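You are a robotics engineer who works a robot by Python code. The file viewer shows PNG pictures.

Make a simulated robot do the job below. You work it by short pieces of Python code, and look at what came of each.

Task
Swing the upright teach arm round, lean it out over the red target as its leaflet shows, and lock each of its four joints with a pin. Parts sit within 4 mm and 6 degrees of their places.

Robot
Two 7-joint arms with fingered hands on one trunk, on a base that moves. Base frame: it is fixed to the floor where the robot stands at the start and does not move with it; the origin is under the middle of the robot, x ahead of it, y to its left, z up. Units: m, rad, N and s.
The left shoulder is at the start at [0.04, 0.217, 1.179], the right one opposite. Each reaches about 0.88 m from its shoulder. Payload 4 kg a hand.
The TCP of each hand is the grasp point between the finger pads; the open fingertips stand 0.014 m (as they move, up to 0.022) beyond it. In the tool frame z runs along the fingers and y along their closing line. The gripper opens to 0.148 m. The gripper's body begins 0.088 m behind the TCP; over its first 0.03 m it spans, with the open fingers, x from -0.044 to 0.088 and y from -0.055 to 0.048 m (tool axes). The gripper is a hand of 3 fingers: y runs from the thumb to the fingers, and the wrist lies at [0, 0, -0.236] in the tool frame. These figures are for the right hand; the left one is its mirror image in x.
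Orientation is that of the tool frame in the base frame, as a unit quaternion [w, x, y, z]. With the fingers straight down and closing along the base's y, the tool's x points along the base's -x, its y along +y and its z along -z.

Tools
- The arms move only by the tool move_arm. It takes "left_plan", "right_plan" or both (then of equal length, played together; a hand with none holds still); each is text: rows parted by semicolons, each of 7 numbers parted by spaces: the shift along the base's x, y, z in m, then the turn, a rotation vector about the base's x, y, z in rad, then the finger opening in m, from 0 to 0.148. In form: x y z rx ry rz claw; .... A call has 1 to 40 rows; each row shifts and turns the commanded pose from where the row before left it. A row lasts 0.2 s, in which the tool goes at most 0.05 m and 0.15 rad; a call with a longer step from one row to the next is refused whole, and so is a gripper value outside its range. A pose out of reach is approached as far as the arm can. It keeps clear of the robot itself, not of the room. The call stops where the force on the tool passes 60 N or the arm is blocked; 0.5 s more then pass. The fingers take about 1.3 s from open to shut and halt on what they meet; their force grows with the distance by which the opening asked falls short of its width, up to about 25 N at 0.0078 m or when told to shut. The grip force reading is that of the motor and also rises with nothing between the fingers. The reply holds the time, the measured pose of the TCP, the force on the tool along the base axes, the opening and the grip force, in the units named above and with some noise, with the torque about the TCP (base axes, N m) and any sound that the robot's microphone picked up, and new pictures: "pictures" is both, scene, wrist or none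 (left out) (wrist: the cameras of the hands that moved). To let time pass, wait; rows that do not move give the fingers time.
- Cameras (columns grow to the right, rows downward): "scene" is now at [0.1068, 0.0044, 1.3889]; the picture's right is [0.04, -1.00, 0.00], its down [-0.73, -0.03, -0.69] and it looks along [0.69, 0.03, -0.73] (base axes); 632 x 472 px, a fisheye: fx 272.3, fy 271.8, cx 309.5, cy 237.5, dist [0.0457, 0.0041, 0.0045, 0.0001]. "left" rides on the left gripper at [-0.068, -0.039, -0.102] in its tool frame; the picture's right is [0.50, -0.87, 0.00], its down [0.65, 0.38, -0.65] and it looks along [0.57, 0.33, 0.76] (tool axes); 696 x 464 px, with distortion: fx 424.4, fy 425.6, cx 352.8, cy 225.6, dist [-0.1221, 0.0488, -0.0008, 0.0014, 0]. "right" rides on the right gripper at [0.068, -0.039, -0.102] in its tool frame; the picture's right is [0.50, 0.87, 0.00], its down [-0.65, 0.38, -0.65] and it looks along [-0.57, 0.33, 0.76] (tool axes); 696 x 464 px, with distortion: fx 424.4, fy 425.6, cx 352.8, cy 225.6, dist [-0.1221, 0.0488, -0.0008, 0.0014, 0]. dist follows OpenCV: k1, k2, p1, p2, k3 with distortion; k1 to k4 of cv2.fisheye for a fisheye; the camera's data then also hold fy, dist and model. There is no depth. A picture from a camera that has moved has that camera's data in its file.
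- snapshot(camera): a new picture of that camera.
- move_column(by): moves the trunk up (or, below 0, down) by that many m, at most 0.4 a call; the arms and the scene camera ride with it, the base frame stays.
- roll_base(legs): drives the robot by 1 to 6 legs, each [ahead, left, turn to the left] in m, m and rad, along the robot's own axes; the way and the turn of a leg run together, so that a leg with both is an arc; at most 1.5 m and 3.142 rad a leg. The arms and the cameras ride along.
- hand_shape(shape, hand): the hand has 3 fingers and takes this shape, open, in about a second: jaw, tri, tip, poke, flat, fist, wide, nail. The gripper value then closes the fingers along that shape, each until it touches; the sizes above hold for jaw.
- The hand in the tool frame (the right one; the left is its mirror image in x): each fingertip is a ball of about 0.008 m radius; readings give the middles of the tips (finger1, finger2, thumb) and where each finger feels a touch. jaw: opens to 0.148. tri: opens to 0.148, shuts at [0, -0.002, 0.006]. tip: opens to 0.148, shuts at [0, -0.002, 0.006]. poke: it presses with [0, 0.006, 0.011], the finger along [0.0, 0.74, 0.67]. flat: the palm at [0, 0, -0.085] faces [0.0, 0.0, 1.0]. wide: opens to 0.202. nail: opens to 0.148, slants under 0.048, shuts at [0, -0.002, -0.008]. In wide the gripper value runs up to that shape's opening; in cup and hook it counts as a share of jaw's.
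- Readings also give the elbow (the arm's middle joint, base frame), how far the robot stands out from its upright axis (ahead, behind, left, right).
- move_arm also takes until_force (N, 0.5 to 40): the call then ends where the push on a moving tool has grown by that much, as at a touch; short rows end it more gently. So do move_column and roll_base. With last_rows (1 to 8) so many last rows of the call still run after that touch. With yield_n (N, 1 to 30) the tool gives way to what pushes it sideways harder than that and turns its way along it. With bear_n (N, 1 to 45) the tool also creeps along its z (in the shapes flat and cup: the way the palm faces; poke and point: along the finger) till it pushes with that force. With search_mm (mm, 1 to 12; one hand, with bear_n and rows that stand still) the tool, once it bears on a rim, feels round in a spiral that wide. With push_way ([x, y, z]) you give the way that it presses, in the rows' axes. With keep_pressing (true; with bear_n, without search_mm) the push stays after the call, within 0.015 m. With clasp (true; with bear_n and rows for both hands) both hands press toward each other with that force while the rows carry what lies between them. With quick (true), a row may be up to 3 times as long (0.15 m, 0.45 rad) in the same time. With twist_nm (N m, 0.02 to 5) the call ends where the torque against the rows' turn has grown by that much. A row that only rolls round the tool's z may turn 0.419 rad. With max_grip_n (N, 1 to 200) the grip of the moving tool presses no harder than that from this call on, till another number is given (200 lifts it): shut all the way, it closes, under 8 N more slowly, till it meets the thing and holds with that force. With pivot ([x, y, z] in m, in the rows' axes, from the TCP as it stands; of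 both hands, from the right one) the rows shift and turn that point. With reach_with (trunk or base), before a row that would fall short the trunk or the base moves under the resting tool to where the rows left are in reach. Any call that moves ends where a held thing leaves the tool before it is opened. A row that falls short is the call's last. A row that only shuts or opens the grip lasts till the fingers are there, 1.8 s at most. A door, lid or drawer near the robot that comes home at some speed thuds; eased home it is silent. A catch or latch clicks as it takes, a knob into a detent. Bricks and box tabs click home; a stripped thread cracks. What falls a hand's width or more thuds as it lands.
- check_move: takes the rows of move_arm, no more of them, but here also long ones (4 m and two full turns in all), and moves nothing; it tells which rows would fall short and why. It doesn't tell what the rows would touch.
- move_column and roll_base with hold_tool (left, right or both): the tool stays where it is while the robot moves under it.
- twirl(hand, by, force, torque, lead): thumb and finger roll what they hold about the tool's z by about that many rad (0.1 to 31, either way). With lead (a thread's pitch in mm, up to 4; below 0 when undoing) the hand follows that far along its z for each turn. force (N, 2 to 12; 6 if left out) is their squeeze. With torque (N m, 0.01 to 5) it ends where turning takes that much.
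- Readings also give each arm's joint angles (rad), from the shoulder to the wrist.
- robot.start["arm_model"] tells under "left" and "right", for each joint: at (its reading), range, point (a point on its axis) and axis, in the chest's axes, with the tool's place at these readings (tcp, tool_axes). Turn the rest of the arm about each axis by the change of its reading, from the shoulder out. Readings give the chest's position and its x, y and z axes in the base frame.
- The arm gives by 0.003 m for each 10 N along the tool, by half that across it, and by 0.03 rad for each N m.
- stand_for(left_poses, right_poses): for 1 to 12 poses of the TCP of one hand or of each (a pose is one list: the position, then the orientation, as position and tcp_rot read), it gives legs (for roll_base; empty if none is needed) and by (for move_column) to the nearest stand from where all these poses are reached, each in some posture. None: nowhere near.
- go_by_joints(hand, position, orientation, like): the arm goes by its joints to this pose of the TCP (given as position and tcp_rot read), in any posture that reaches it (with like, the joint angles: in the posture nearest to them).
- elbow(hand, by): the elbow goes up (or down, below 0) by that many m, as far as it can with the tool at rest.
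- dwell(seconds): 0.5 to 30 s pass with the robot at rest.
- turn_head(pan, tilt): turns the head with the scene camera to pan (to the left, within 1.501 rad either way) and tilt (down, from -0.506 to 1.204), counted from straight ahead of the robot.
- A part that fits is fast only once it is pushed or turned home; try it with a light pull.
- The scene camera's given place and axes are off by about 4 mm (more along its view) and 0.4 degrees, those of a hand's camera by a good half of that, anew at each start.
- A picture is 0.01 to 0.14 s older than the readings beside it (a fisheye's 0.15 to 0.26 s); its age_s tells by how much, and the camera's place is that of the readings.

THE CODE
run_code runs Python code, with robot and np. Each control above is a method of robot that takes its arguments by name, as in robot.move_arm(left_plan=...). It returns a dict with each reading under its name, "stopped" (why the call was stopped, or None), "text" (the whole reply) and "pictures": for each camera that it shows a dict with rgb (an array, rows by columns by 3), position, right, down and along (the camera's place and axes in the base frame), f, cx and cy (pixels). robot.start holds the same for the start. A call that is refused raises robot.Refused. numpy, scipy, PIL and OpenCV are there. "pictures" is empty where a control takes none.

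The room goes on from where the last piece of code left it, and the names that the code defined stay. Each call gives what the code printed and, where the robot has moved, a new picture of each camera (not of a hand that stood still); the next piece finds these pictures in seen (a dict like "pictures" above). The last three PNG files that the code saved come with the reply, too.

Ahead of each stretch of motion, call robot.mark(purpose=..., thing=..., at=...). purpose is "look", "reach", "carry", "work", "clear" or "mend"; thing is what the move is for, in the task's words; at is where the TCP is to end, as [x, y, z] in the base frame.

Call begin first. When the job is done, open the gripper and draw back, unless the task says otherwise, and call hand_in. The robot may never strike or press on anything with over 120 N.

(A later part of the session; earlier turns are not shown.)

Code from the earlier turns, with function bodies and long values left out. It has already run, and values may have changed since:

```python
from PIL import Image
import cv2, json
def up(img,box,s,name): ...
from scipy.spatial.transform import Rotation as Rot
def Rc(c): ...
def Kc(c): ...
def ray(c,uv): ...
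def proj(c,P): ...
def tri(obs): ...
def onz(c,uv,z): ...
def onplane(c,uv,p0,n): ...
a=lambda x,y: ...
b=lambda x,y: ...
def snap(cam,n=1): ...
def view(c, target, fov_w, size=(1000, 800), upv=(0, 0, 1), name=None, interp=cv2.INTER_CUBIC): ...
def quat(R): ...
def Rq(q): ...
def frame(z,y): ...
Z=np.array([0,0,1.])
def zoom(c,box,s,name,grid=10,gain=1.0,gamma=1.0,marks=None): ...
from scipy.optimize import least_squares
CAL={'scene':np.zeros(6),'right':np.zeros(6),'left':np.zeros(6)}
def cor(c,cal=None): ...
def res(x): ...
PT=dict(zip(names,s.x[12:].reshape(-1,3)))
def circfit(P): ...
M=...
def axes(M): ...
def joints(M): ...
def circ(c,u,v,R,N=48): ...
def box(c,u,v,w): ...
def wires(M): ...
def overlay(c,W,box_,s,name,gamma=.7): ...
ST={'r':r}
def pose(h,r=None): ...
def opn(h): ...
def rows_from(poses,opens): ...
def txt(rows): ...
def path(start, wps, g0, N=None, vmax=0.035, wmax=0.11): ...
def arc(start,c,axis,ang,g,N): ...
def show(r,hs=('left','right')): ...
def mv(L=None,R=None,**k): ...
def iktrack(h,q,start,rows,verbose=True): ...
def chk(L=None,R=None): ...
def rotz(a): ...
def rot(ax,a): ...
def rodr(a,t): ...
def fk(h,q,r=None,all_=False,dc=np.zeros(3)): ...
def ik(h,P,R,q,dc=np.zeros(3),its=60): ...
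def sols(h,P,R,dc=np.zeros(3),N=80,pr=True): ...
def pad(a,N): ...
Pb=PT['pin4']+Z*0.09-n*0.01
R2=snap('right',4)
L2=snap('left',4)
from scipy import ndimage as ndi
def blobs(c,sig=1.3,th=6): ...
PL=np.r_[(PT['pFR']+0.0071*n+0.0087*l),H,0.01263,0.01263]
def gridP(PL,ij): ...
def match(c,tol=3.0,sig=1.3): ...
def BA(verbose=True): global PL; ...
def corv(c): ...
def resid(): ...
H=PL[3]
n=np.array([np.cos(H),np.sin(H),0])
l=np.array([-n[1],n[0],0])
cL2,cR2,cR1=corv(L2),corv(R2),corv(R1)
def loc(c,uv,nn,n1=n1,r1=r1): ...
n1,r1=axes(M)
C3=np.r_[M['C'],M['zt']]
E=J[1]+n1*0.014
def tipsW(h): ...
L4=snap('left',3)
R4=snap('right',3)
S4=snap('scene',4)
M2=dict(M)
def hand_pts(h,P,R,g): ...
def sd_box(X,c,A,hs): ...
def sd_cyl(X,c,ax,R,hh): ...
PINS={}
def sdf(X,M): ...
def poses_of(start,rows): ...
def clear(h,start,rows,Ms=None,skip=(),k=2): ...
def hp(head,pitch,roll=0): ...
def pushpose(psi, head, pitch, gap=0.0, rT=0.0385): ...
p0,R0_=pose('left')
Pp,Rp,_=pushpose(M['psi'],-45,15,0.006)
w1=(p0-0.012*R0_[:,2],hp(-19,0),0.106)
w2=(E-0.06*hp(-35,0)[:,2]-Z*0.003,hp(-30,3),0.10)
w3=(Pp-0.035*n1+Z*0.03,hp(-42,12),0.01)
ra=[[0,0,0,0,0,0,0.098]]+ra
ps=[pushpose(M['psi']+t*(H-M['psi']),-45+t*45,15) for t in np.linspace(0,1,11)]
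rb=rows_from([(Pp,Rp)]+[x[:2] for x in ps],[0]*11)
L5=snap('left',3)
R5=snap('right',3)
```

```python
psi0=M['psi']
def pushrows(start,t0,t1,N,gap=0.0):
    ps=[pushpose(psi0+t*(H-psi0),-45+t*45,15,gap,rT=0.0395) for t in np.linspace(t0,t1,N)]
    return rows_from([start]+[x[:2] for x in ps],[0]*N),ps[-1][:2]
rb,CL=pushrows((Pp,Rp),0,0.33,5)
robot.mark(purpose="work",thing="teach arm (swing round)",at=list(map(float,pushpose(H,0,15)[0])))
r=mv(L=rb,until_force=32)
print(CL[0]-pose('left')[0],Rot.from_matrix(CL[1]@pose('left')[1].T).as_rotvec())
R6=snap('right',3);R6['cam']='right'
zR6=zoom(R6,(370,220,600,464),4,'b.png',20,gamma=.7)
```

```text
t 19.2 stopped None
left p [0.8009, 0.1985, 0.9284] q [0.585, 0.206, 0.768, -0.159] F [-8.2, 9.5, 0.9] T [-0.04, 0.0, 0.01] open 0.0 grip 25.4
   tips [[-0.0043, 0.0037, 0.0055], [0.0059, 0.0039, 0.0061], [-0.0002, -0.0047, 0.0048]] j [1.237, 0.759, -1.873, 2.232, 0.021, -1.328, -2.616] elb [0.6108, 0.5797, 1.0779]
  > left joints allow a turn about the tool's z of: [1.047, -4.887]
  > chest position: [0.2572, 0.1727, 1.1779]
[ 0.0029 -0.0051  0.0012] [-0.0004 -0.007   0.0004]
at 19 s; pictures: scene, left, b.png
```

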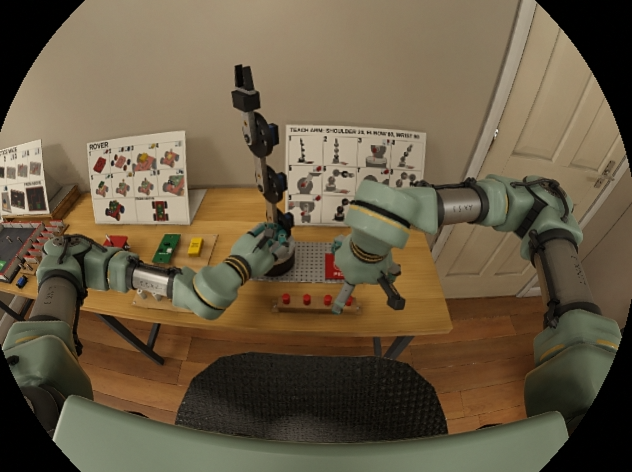

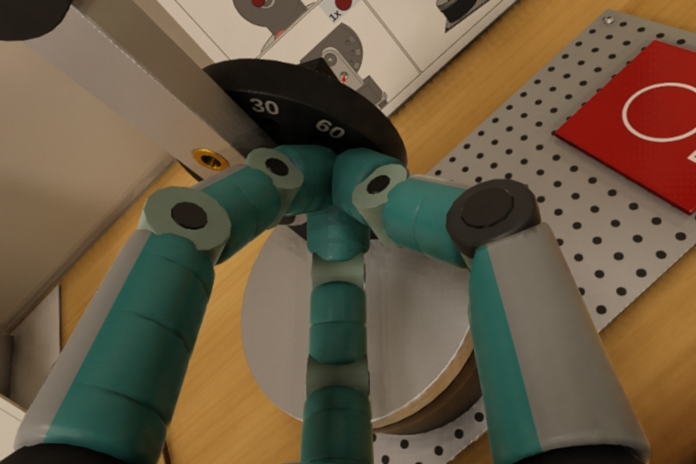

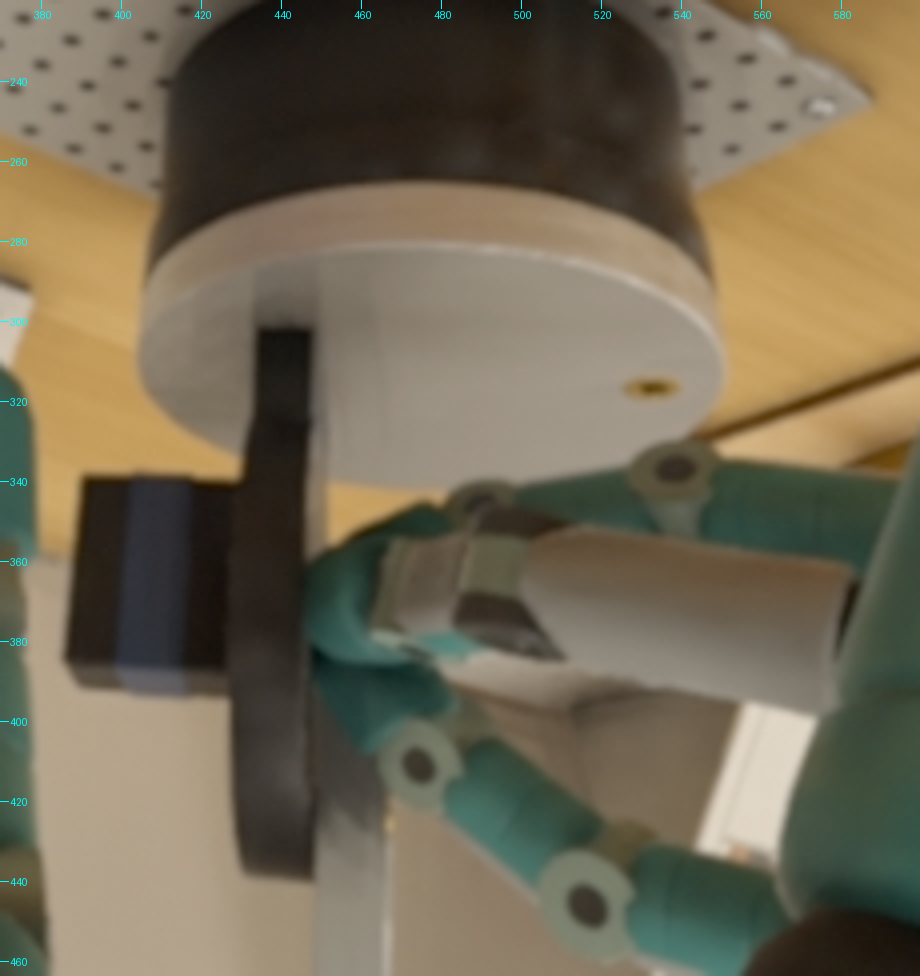

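```python
def pnp(c,sig=1.3,tol=3):
    ij,uv=match(c,tol,sig)
    if len(ij)<8: return cor(c)
    def f(x): return np.r_[((proj(cor(c,{c['cam']:CAL[c['cam']]+x}),gridP(PL,ij))-uv)/0.2).ravel(),x/np.array([.0006]*3+[.0015]*3)]
    s=least_squares(f,np.zeros(6),x_scale=.001);c['dv']=s.x;c['grid']=(ij,uv);print('dv',np.round(s.x*1000,2),'rms',np.round(np.std(s.fun[:-6])*.2,2))
    return corv(c)
def rectify(c,P0,u,v,half,res,name=None):
    N=int(2*half/res)+1;a=(np.arange(N)-(N-1)/2)*res;A,B=np.meshgrid(a,-a)
    X=P0+A[...,None]*u+B[...,None]*v
    uv=proj(c,X.reshape(-1,3)).reshape(N,N,2).astype(np.float32)
    im=cv2.remap(c['rgb'],uv[...,0],uv[...,1],cv2.INTER_CUBIC)
    if name: Image.fromarray(im).save(name)
    return im,A,B
def brass(c,P0,u,v,half=0.014):
    im,A,B=rectify(c,P0,u,v,half,0.0001);f=im.astype(float)
    sat=(f[...,0]-f[...,2])/(f[...,0]+f[...,2]+20)
    bg=np.median(sat);m=sat>(bg+np.percentile(sat,97))/2
    m=ndi.binary_fill_holes(ndi.binary_closing(m,iterations=6));lb,k=ndi.label(m)
    i=1+np.argmax(ndi.sum(m,lb,range(1,k+1)));m=lb==i
    return P0+A[m].mean()*u+B[m].mean()*v,np.sqrt(m.sum()/np.pi)*0.1
def swing(c,guess):
    g=np.radians(guess);P0=C3-0.0457*np.array([np.cos(g),np.sin(g),0])
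    P,rad=brass(c,P0,n,l);d=C3-P;print('hole',P,'ring r',round(rad,1),'R',round(np.linalg.norm(d),4),'psi',round(np.degrees(np.arctan2(d[1],d[0])),2),'target',round(np.degrees(H),2));return P
cR5=pnp(R5);swing(cR5,-66);cR6=pnp(R6);swing(cR6,-50)
swing(cL2,-66);
cL5=pnp(L5,1.8,4)
```

```text
match 97 96 off [-0.4501  0.0038]
dv [ 0.24  0.08 -0.38  0.18  0.35 -0.05] rms 0.07
hole [0.8053 0.2624 0.8735] ring r 4.7 R 0.0458 psi -65.91 target -6.29
match 97 96 off [ 1.7732 -1.1188]
dv [-1.32  0.97  0.72  0.13 -0.18 -1.62] rms 0.07
hole [0.7969 0.2573 0.8735] ring r 4.8 R 0.0456 psi -53.61 target -6.29
hole [0.806  0.2625 0.8735] ring r 5.4 R 0.0456 psi -66.79 target -6.29
match 46 44 off [0.1289 0.5363]
dv [-0.   -0.26 -0.16  0.89 -0.93  2.05] rms 0.08
at 19 s; pictures: none, as the robot has not moved
```

```python
def snap(cam,n=3):
    acc=None;cs=[]
    for i in range(n):
        r=robot.snapshot(camera=cam); c=r['pictures'][cam];cs.append(c)
        acc=c['rgb'].astype(float) if acc is None else acc+c['rgb']
    c=dict(c); c['rgb']=np.clip(acc/n+.5,0,255).astype(np.uint8);c['cam']=cam
    for k in('position','right','down','along'): c[k]=np.mean([x[k] for x in cs],0)
    c['sd']=np.std([np.r_[x['position'],x['along']] for x in cs],0)
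    return c
rb,CL=pushrows(CL,0.43,1.03,7)
print(chk(L=rb))
r=mv(L=rb,until_force=20)
print(CL[0]-pose('left')[0],Rot.from_matrix(CL[1]@pose('left')[1].T).as_rotvec())
R7=snap('right',4);L7=snap('left',3);print(R7['sd'])
zR7=zoom(R7,(370,220,600,464),4,'b.png',20,gamma=.7)
cR7=pnp(R7);swing(cR7,-12)
```

```text
every row is in reach
t 21.1 stopped None
left p [0.8195, 0.1911, 0.9293] q [0.607, -0.01, 0.795, 0.009] F [-16.0, 9.4, 1.5] T [-0.04, -0.05, 0.13] open 0.0 grip 25.2
   tips [[-0.0043, 0.0056, 0.0062], [0.006, 0.0042, 0.0063], [0.0002, -0.0039, 0.0046]] j [0.932, 0.403, -1.475, 2.082, 0.445, -2.225, -2.435] elb [0.6091, 0.4649, 0.971]
  > left joints allow a turn about the tool's z of: [1.745, -2.793]
  > chest position: [0.2546, 0.1705, 1.1772]
[ 0.0083 -0.003   0.0003] [-0.002  -0.0048 -0.0033]
[0. 0. 0. 0. 0. 0.]
match 97 97 off [0.9816 1.135 ]
dv [-0.72 -0.75 -0.34  0.42 -0.31 -0.65] rms 0.08
hole [0.7836 0.2356 0.8735] ring r 9.0 R 0.0431 psi -20.32 target -6.29
at 21 s; pictures: scene, left, b.png
```

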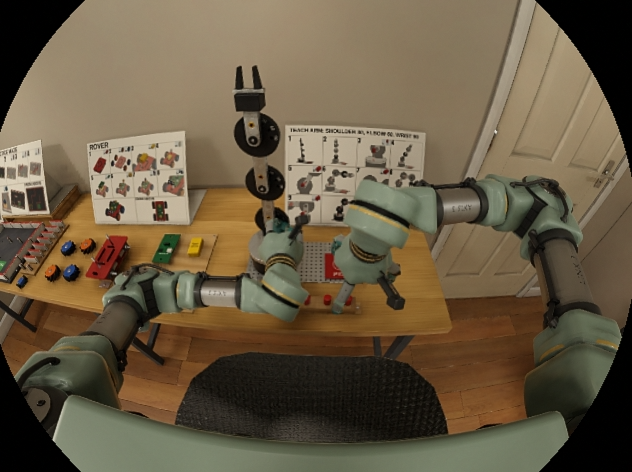

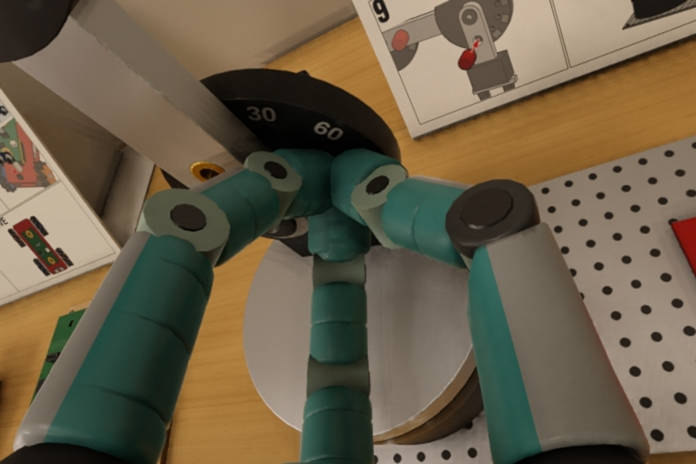

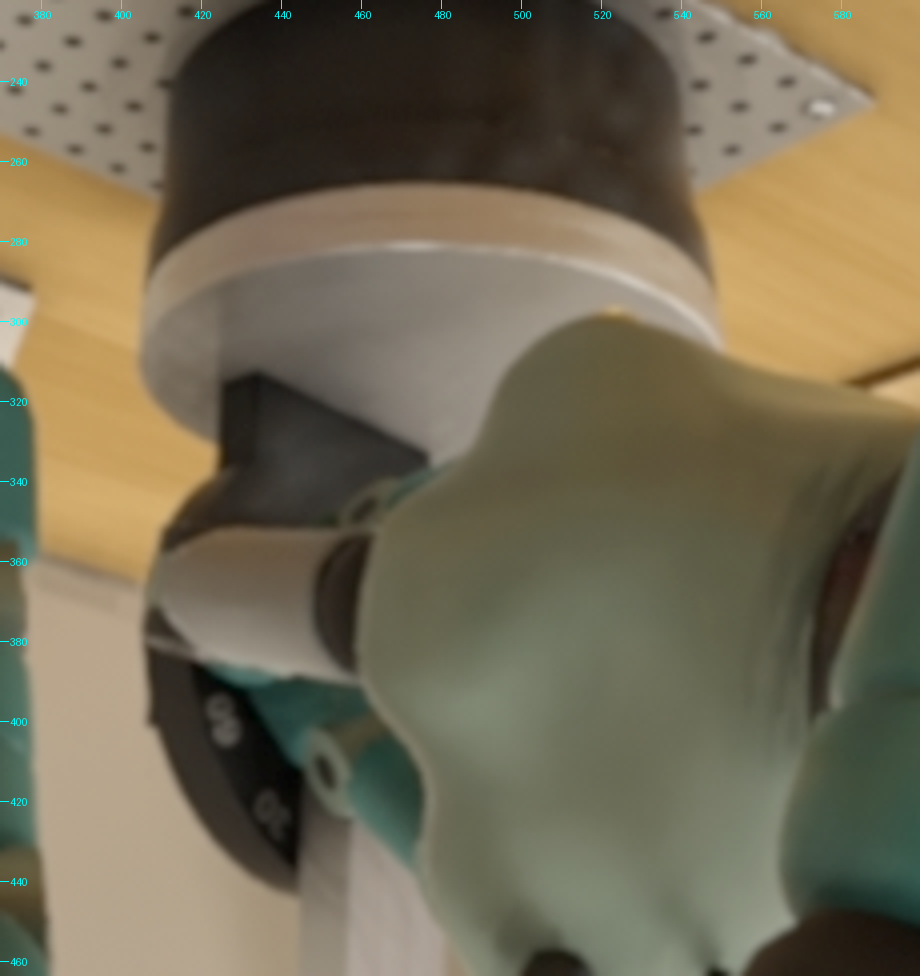

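```python
def foot(c,u1,u2):
    f1,f2=onz(c,u1,M['zt']),onz(c,u2,M['zt']);d=f1-f2
    o=[np.degrees(np.arctan2(d[1],d[0]))+90]
    for f,s in((f1,1),(f2,-1)):
        v=f-C3;o+=[np.degrees(np.arctan2(v[1],v[0])+s*np.arctan2(0.0273,0.0217)),np.linalg.norm(v)]
    print('edge psi %.2f | near corner psi %.2f r %.4f | far corner psi %.2f r %.4f'%tuple(o))
zz=zoom(R7,(415,285,545,345),9,'a.png',10,gamma=.6,marks=[proj(cR7,C3-0.0457*np.array([np.cos(g),np.sin(g),0])) for g in np.radians([-26,-21,-16,-11,-6.3])])
foot(cR7,zR7(258,372),zR7(429,454))
cL7=pnp(L7,1.8,4)
M2=dict(M);M2['psi']=np.radians(-16)
overlay(cL7,wires(M2),(0,0,500,464),2.5,'b.png',gamma=.7)
```

```text
edge psi -13.23 | near corner psi -9.60 r 0.0343 | far corner psi -13.26 r 0.0370
at 21 s; pictures: a.png, b.png
```

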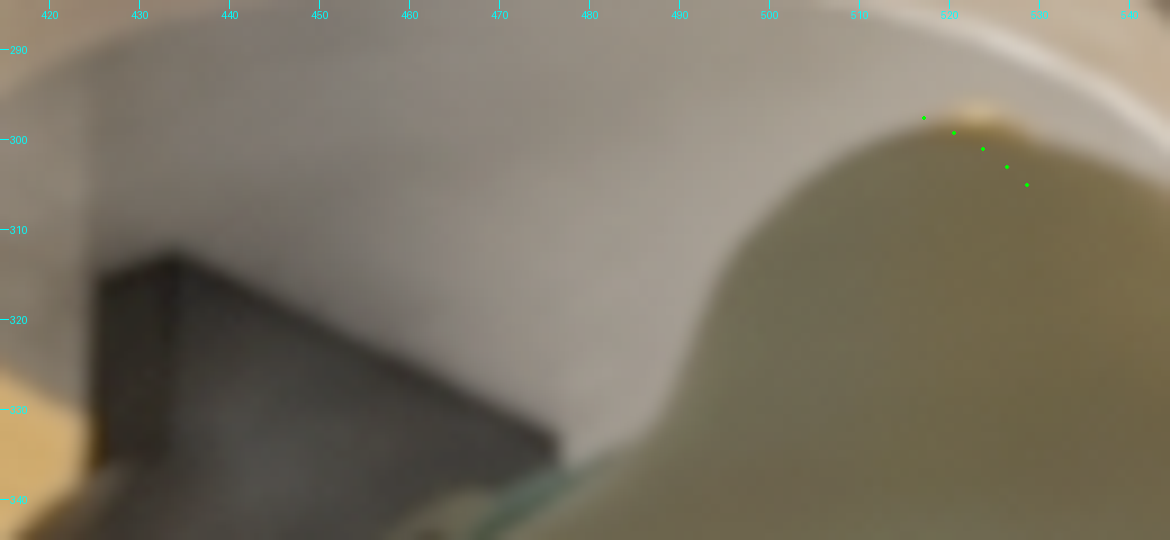

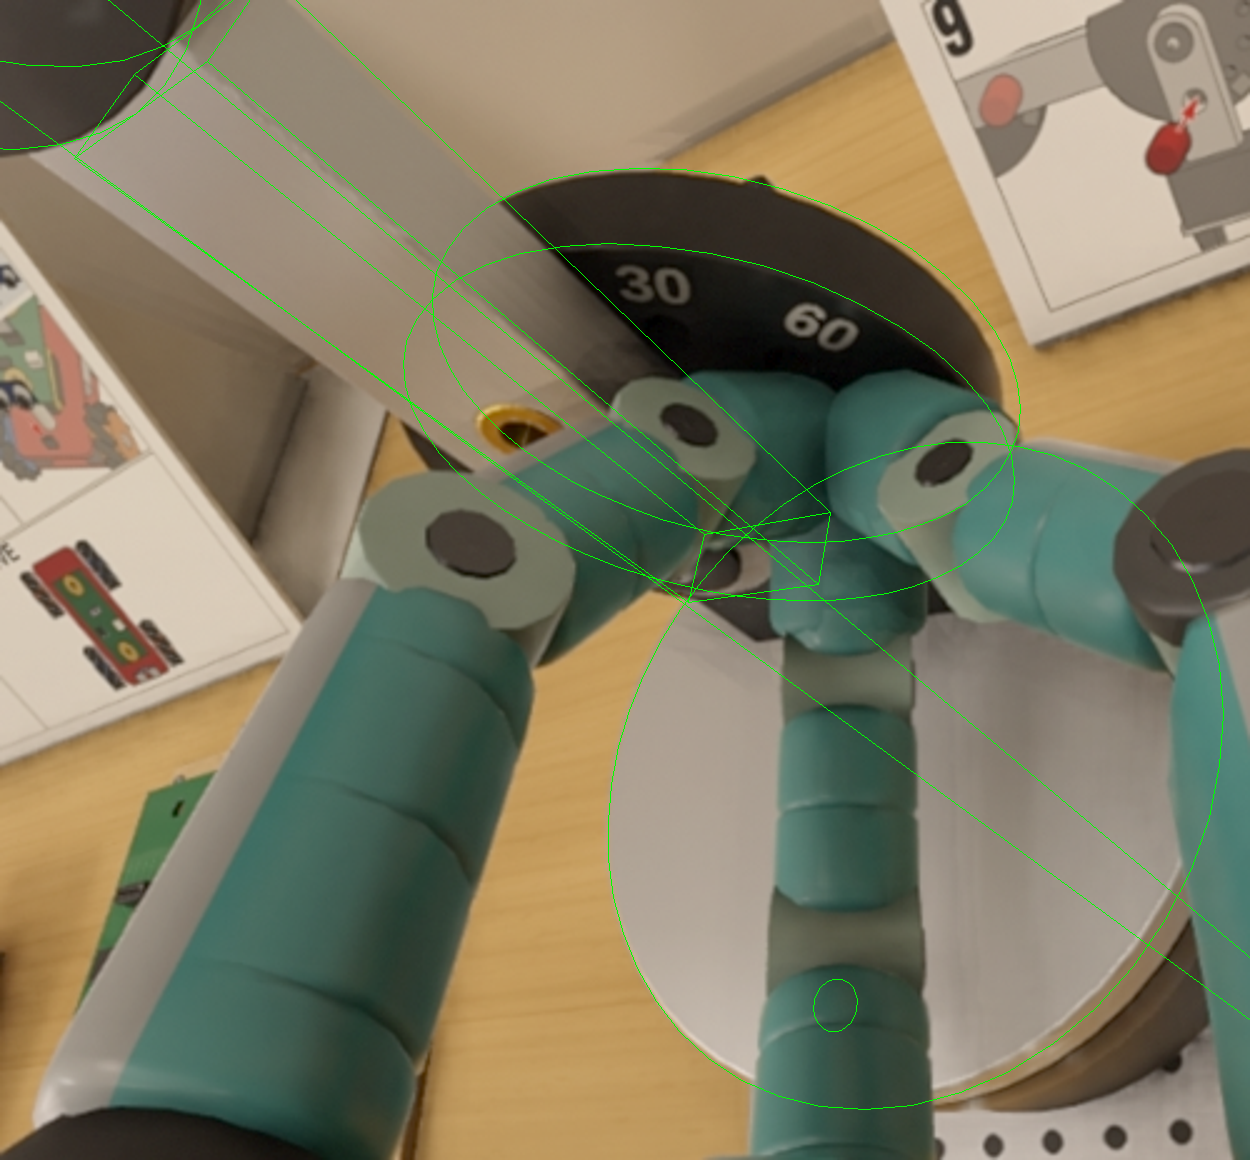

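```python
Q=rotz(np.radians(6));tip=CL[0]+0.006*CL[1][:,2]
Rn=hp(1.35,23);Pn=C3+Q@(tip-C3)-0.006*Rn[:,2]
rb=path(CL,[(Pn,Rn,0)],0,N=3);CL=(Pn,Rn)
r=mv(L=rb,until_force=12)
print(CL[0]-pose('left')[0],Rot.from_matrix(CL[1]@pose('left')[1].T).as_rotvec())
R8=snap('right',4);cR8=pnp(R8);swing(cR8,-9)
zz=zoom(R8,(415,280,545,345),9,'a.png',10,gamma=.6,marks=[proj(cR8,C3-0.0457*np.array([np.cos(g),np.sin(g),0])) for g in np.radians([-21.3,-16.3,-11.3,-6.3,-1.3])])
```

```text
t 22.2 stopped None
left p [0.823, 0.1891, 0.9289] q [0.552, -0.009, 0.834, 0.006] F [-15.8, 2.4, 1.6] T [0.08, -0.1, 0.19] open 0.0 grip 24.6
   tips [[-0.0032, 0.004, 0.0059], [0.0067, 0.0025, 0.0063], [0.0001, -0.0044, 0.005]] j [0.946, 0.396, -1.377, 2.094, 0.635, -2.244, -2.482] elb [0.6177, 0.4601, 0.9802]
  > left_touch: [[-0.0198, 0.0196, -0.0037], -, -]
  > left joints allow a turn about the tool's z of: [1.571, -2.618]
  > chest position: [0.2546, 0.1694, 1.1772]
[0.0084 0.0002 0.0014] [-0.0001 -0.      0.0019]
match 95 94 off [0.405 0.97 ]
dv [-0.27 -0.43 -0.28  1.01 -0.28  0.36] rms 0.08
hole [0.7789 0.2261 0.8735] ring r 4.9 R 0.0454 psi -7.0 target -6.29
at 22 s; pictures: scene, left, a.png
```

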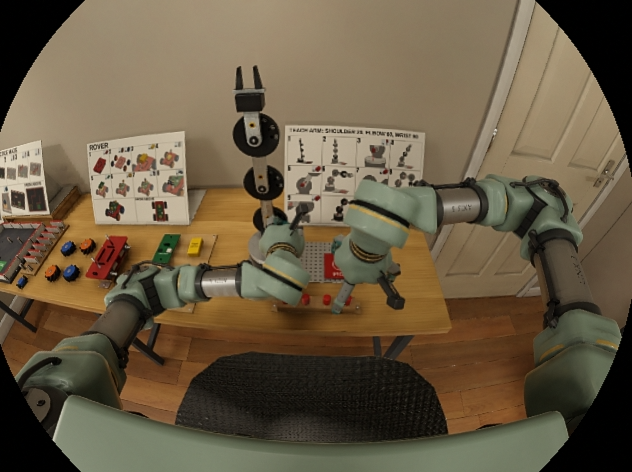

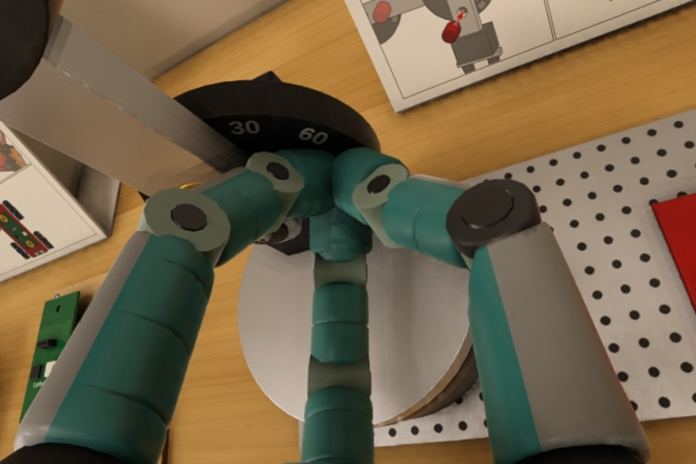

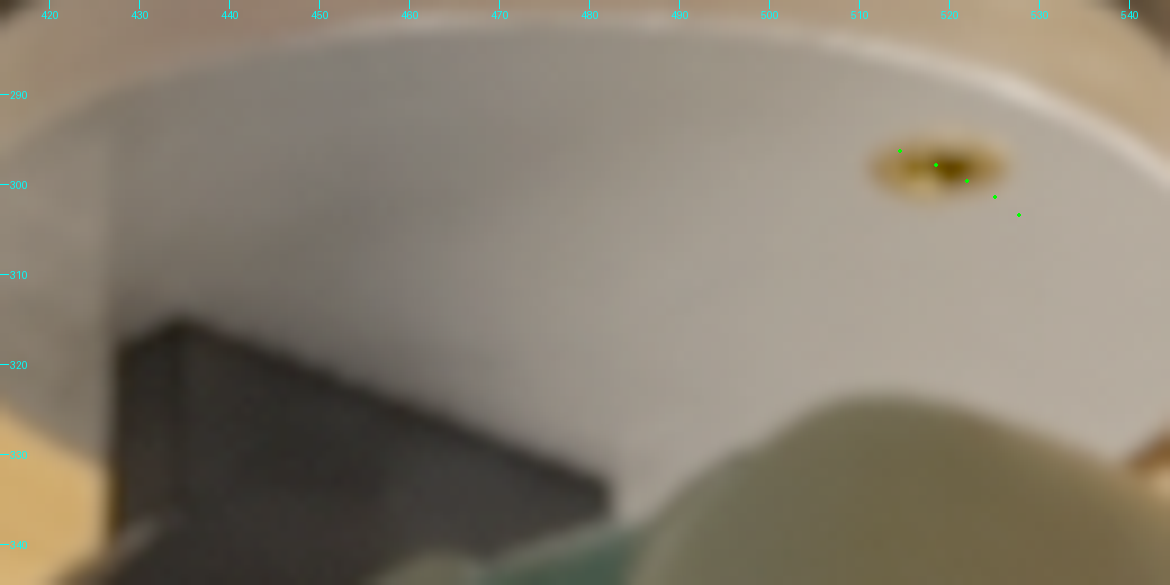

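```python
d=0.0005*n;r=mv(L=[list(d)+[0,0,0,0],[0]*7]);CL=(CL[0]+d,CL[1])
R9=snap('right',4);cR9=pnp(R9);hole=swing(cR9,-6)
```

```text
t 22.6 stopped None
left p [0.8231, 0.1892, 0.929] q [0.551, -0.007, 0.835, 0.005] F [-16.9, 2.2, -0.5] T [0.1, -0.04, 0.17] open 0.0 grip 25.0
   tips [[-0.0032, 0.004, 0.0059], [0.0067, 0.0025, 0.0063], [0.0001, -0.0044, 0.005]] j [0.948, 0.396, -1.377, 2.094, 0.637, -2.243, -2.482] elb [0.6169, 0.4617, 0.9788]
  > left_touch: [[-0.0206, 0.0195, -0.0036], -, -]
  > left joints allow a turn about the tool's z of: [1.571, -2.618]
  > chest position: [0.2547, 0.1695, 1.1771]
match 96 96 off [0.6145 1.0801]
dv [-0.39 -0.39  0.16  1.47 -0.37  0.46] rms 0.07
hole [0.7787 0.2255 0.8735] ring r 4.8 R 0.0456 psi -6.12 target -6.29
at 23 s; pictures: scene
```

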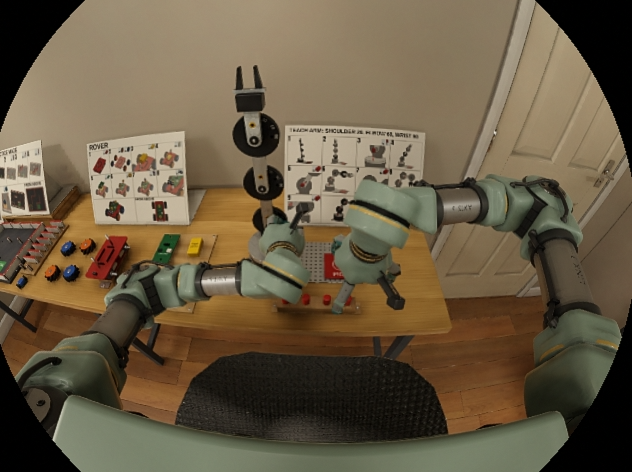

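```python
M['psi']=np.radians(-6.2);n1,r1=axes(M);J,U,W=joints(M)
def cylw(top,ax,R,h):
    u=np.cross(ax,[0.3,0.5,0.8]);u/=np.linalg.norm(u);v=np.cross(ax,u);return [circ(top,u,v,R),circ(top+ax*h,u,v,R)]
W_=[]
for k in('pin1','pin2','pin3','pin4'): W_+=cylw(PT[k],-Z,0.008,0.020)
overlay(cR9,W_,(330,0,610,210),4.5,'a.png',gamma=.9)
Rw=hp(-55,15);Pw=hole+np.array([-0.072,0.103,0.06])
def camat(h,P,R):
    c=dict(L2 if h=='left' else R2);c.pop('dv',None);sx=1 if h=='right' else -1
    c['position']=P+R@np.array([sx*.068,-.039,-.102]);c['right']=R@np.array([.5,sx*.866,0]);c['down']=R@np.array([-sx*.655,.378,-.654]);c['along']=R@np.array([-sx*.566,.327,.757]);return c
print(proj(camat('left',Pw,Rw),hole),proj(camat('left',Pw,Rw),hole+Z*0.04))
ra=path(CL,[(CL[0]-0.03*n+0.004*Z,hp(-5,23),0.0),(C3+n*-0.075+l*0.04+Z*0.065,hp(-30,20),0.02),(Pw,Rw,0.04)],0,N=12)
clear('left',CL,ra)
```

```text
[375.0816  88.5722] [340.9332  35.8312]
1:link1 6,disc0 11 | 2:link1 16,disc0 26 | 3:link1 24,turn 33 | 4:link1 35,turn 36 | 5:turn 40,link1 45 | 6:turn 44,link1 59 | 7:turn 50,link1 75 | 8:turn 60,table 85 | 9:turn 71,table 83 | 10:table 80,turn 81 | 11:table 78,turn 89 | 12:table 76,turn 96
at 23 s; pictures: a.png
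```

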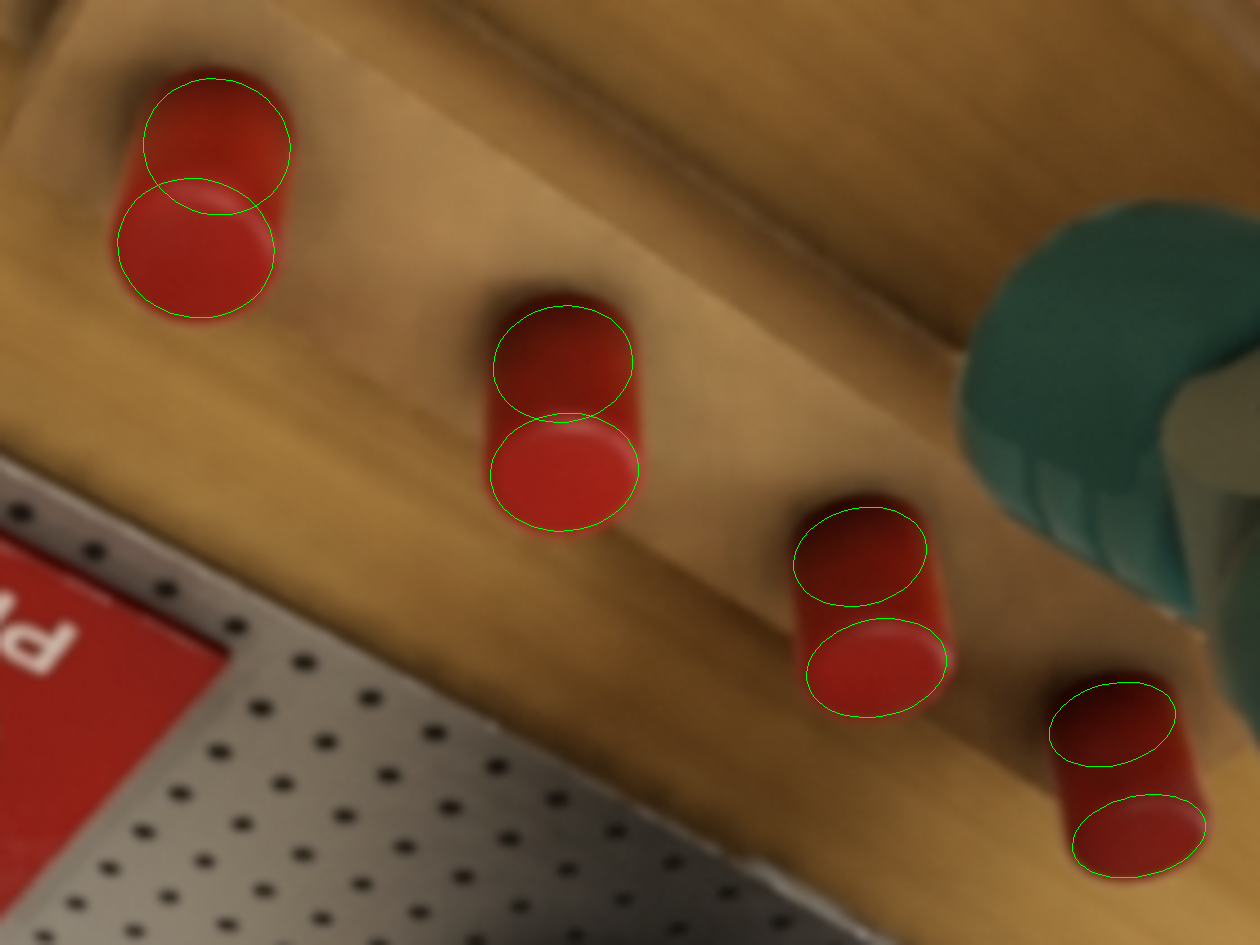

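```python
phi=np.radians(14)
Rb=frame(-Z*np.cos(phi)+n*np.sin(phi),l)
Pfin=hole+Z*0.0135-0.006*Rb[:,2]
for dz in(0,0.03): clear('right',(Pfin+Z*dz,Rb),[[0,0,0,0,0,0,0.017],[0,0,0,0,0,0,0.035]],k=5)
Pg4=PT['pin4']-Z*0.008-0.006*Rb[:,2]
CR=(Pb,frame(-Z*np.cos(np.radians(16))+np.array([np.cos(np.radians(-6.1)),np.sin(np.radians(-6.1)),0])*np.sin(np.radians(16)),[np.sin(np.radians(6.1)),np.cos(np.radians(6.1)),0]))
print(CR[0]-pose('right')[0],Rot.from_matrix(CR[1]@pose('right')[1].T).as_rotvec())
rR=path(pose('right'),[(Pg4+Z*0.04,Rb,0.04),(Pg4,Rb,0.036)],0.12,N=12)
clear('right',pose('right'),rR)
print(chk(L=ra,R=rR))
a2=path((Pg4,Rb),[(Pg4+Z*0.05,Rb,0),(Pfin+Z*0.045,Rb,0),(Pfin,Rb,0)],0)
print(chk(L=pad(ra,12+len(a2)),R=rR+a2))
```

```text
1:turn 2,link1 13,disc0 24,link2 28,link3 33 | 2:turn 4,link1 12,disc0 22,link2 28,foot 30
1:link1 13,link2 19,disc0 25,link3 25,disc1 29 | 2:link1 12,link2 19,disc0 22,link3 25,disc1 27
[-0.0005 -0.0002 -0.0002] [ 0.0045 -0.0062  0.0033]
1:pin3 79,pin4 82 | 2:pin3 71,pin4 74 | 3:pin3 63,pin4 65 | 4:pin4 54,pin3 55 | 5:pin4 43,pin3 46 | 6:pin4 32,pin3 39 | 7:pin4 23,pin3 33 | 8:pin4 16,pin3 28 | 9:pin4 11,rack 21 | 10:pin4 10,rack 13 | 11:rack 7,pin4 10 | 12:rack 2,pin4 9
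every row is in reach
every row is in reach
at 23 s; pictures: scene
```

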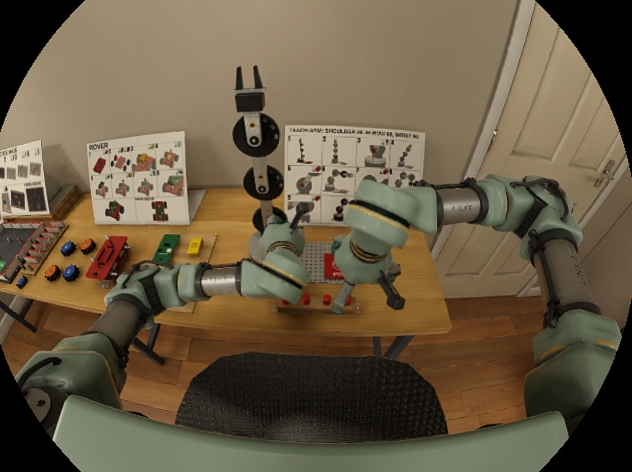

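```python
rR=path(pose('right'),[(Pg4+Z*0.04,Rb,0.04),(Pg4+Z*0.002,Rb,0.036)],0.12,N=12)
robot.mark(purpose="reach",thing="pin for the turntable (right hand); left hand draws back",at=list(map(float,Pg4)))
r=mv(L=ra,R=rR);CL=(Pw,Rw);CR=(Pg4+Z*0.002,Rb)
for h,c in(('left',CL),('right',CR)): print(h,c[0]-pose(h)[0],Rot.from_matrix(c[1]@pose(h)[1].T).as_rotvec())
R10=snap('right',3);L10=snap('left',3)
W_=[]
for k in('pin1','pin2','pin3','pin4'): W_+=cylw(PT[k],-Z,0.0085,0.0215)
W_+=[circ(t,cor(R10)['right'],cor(R10)['down'],0.008) for t in tipsW('right')]
overlay(R10,W_,(200,80,520,360),4,'a.png',gamma=.8)
overlay(L10,wires(M),(0,0,696,464),1.8,'b.png',gamma=.9)
```

```text
t 26.3 stopped None
left p [0.7071, 0.3289, 0.9353] q [0.538, 0.37, 0.703, -0.281] F [0.6, -1.1, 0.9] T [0.0, 0.0, 0.0] open 0.0409 grip 0.0
   tips [[-0.0231, 0.0139, 0.005], [0.0238, 0.0149, 0.0067], [-0.0001, -0.0277, 0.0067]] j [0.782, 1.393, -1.41, 2.255, -1.302, -0.175, -2.246] elb [0.4303, 0.7259, 1.1133]
right p [0.6606, 0.0466, 0.8545] q [0.123, 0.055, 0.991, -0.006] F [0.5, 0.1, -0.6] T [-0.03, 0.0, -0.02] open 0.0356 grip 0.0
   tips [[0.0223, 0.0123, 0.0058], [-0.0223, 0.013, 0.0061], [-0.0006, -0.0254, 0.0067]] j [1.354, 0.471, -1.655, 2.182, -2.697, 1.909, 2.676] elb [0.579, -0.2262, 1.104]
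  > left joints allow a turn about the tool's z of: [0.873, -6.283]
  > right joints allow a turn about the tool's z of: [0.524, -6.283]
  > chest position: [0.2582, 0.1712, 1.1777]
left [-0.0004 -0.0004 -0.0018] [-0.0051  0.0001  0.0067]
right [-0.0011 -0.0003  0.    ] [-0.0013  0.0027  0.0009]
at 26 s; pictures: scene, right, left, a.png, b.png
```

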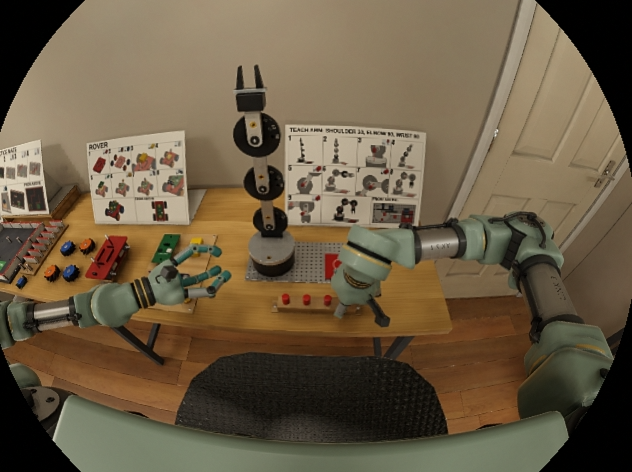

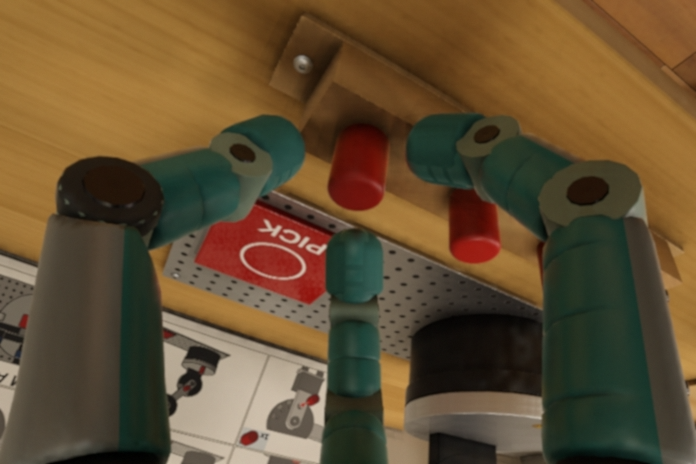

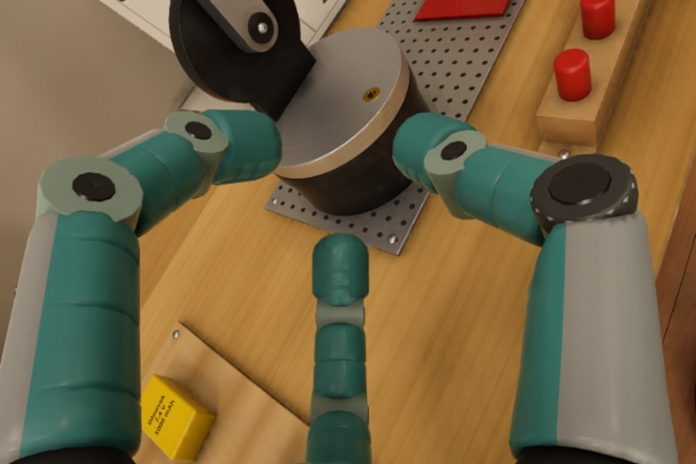

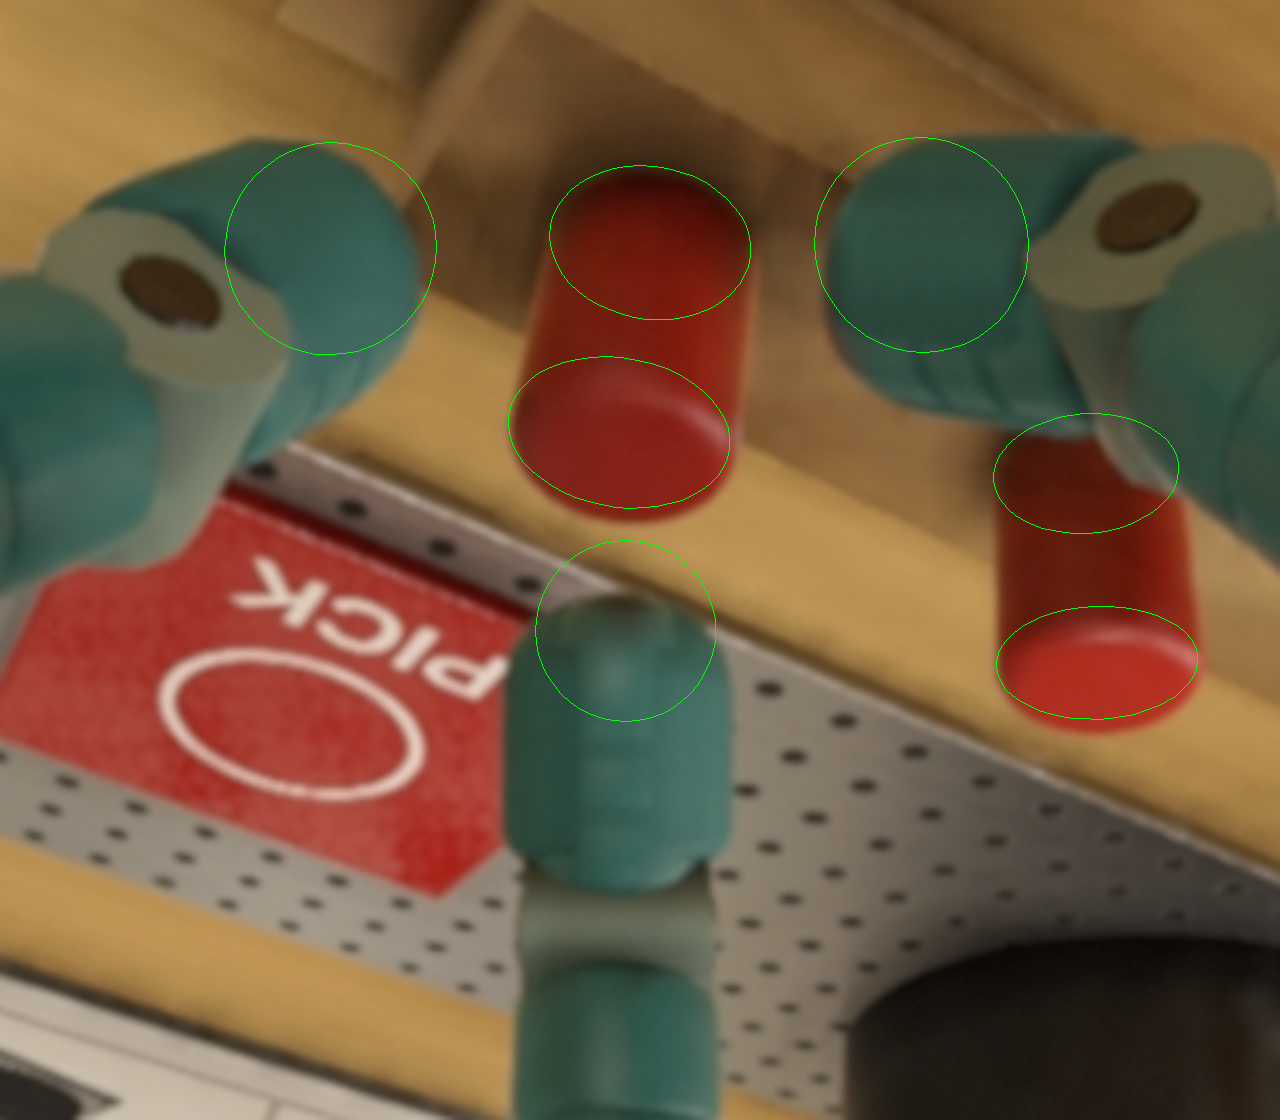

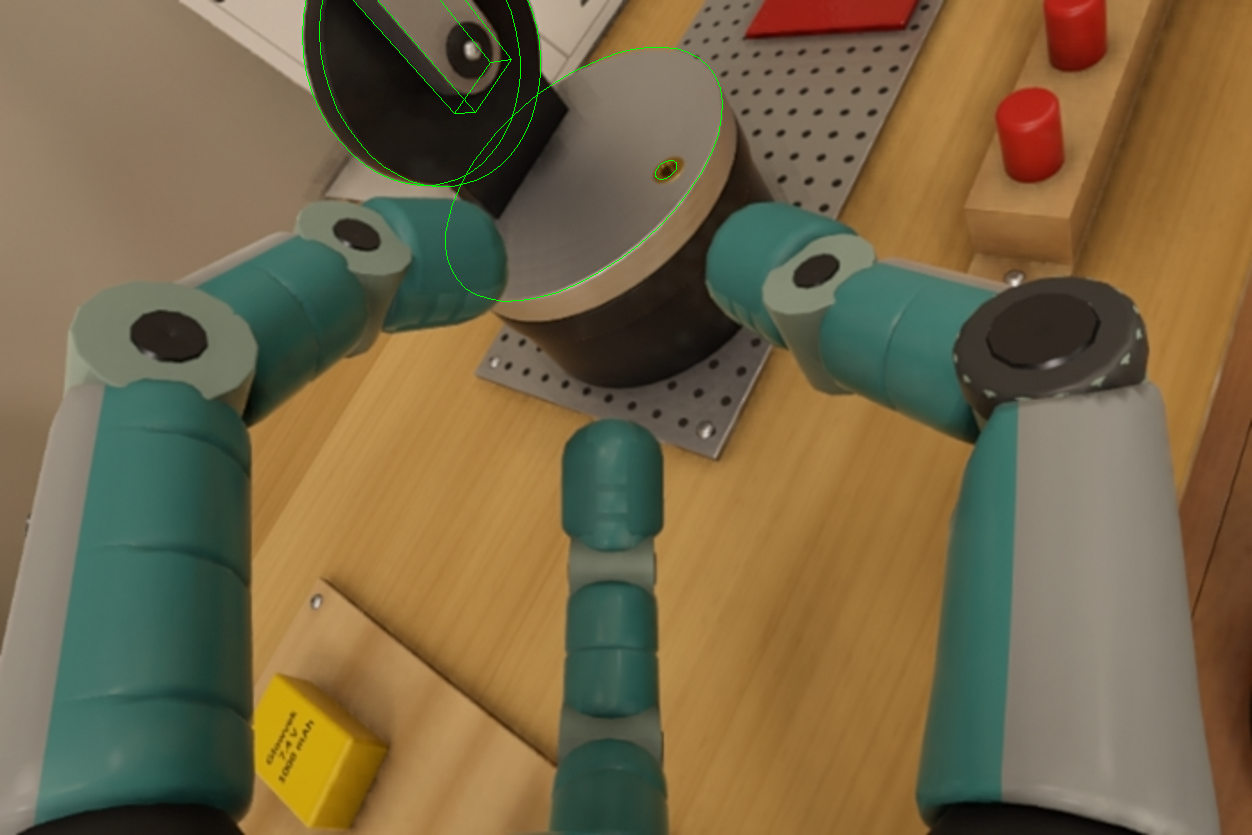

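```python
zz=zoom(L10,(340,0,640,180),4.3,'a.png',20,gamma=.8)
zr=zoom(R10,(310,110,520,280),6,'b.png',20,gamma=.7)
cL10=pnp(L10,1.5,4);cR10=pnp(R10,1.4,4)
swing(cL10,-6)
```

```text
match 63 61 off [0.2201 0.0266]
dv [-0.87  0.43  0.47  1.68  1.81  0.96] rms 0.08
match 48 46 off [0.6257 2.0148]
dv [-0.37 -0.98  0.3   1.17 -0.42 -1.37] rms 0.1
hole [0.7788 0.2255 0.8735] ring r 5.3 R 0.0455 psi -6.19 target -6.29
at 26 s; pictures: a.png, b.png
```

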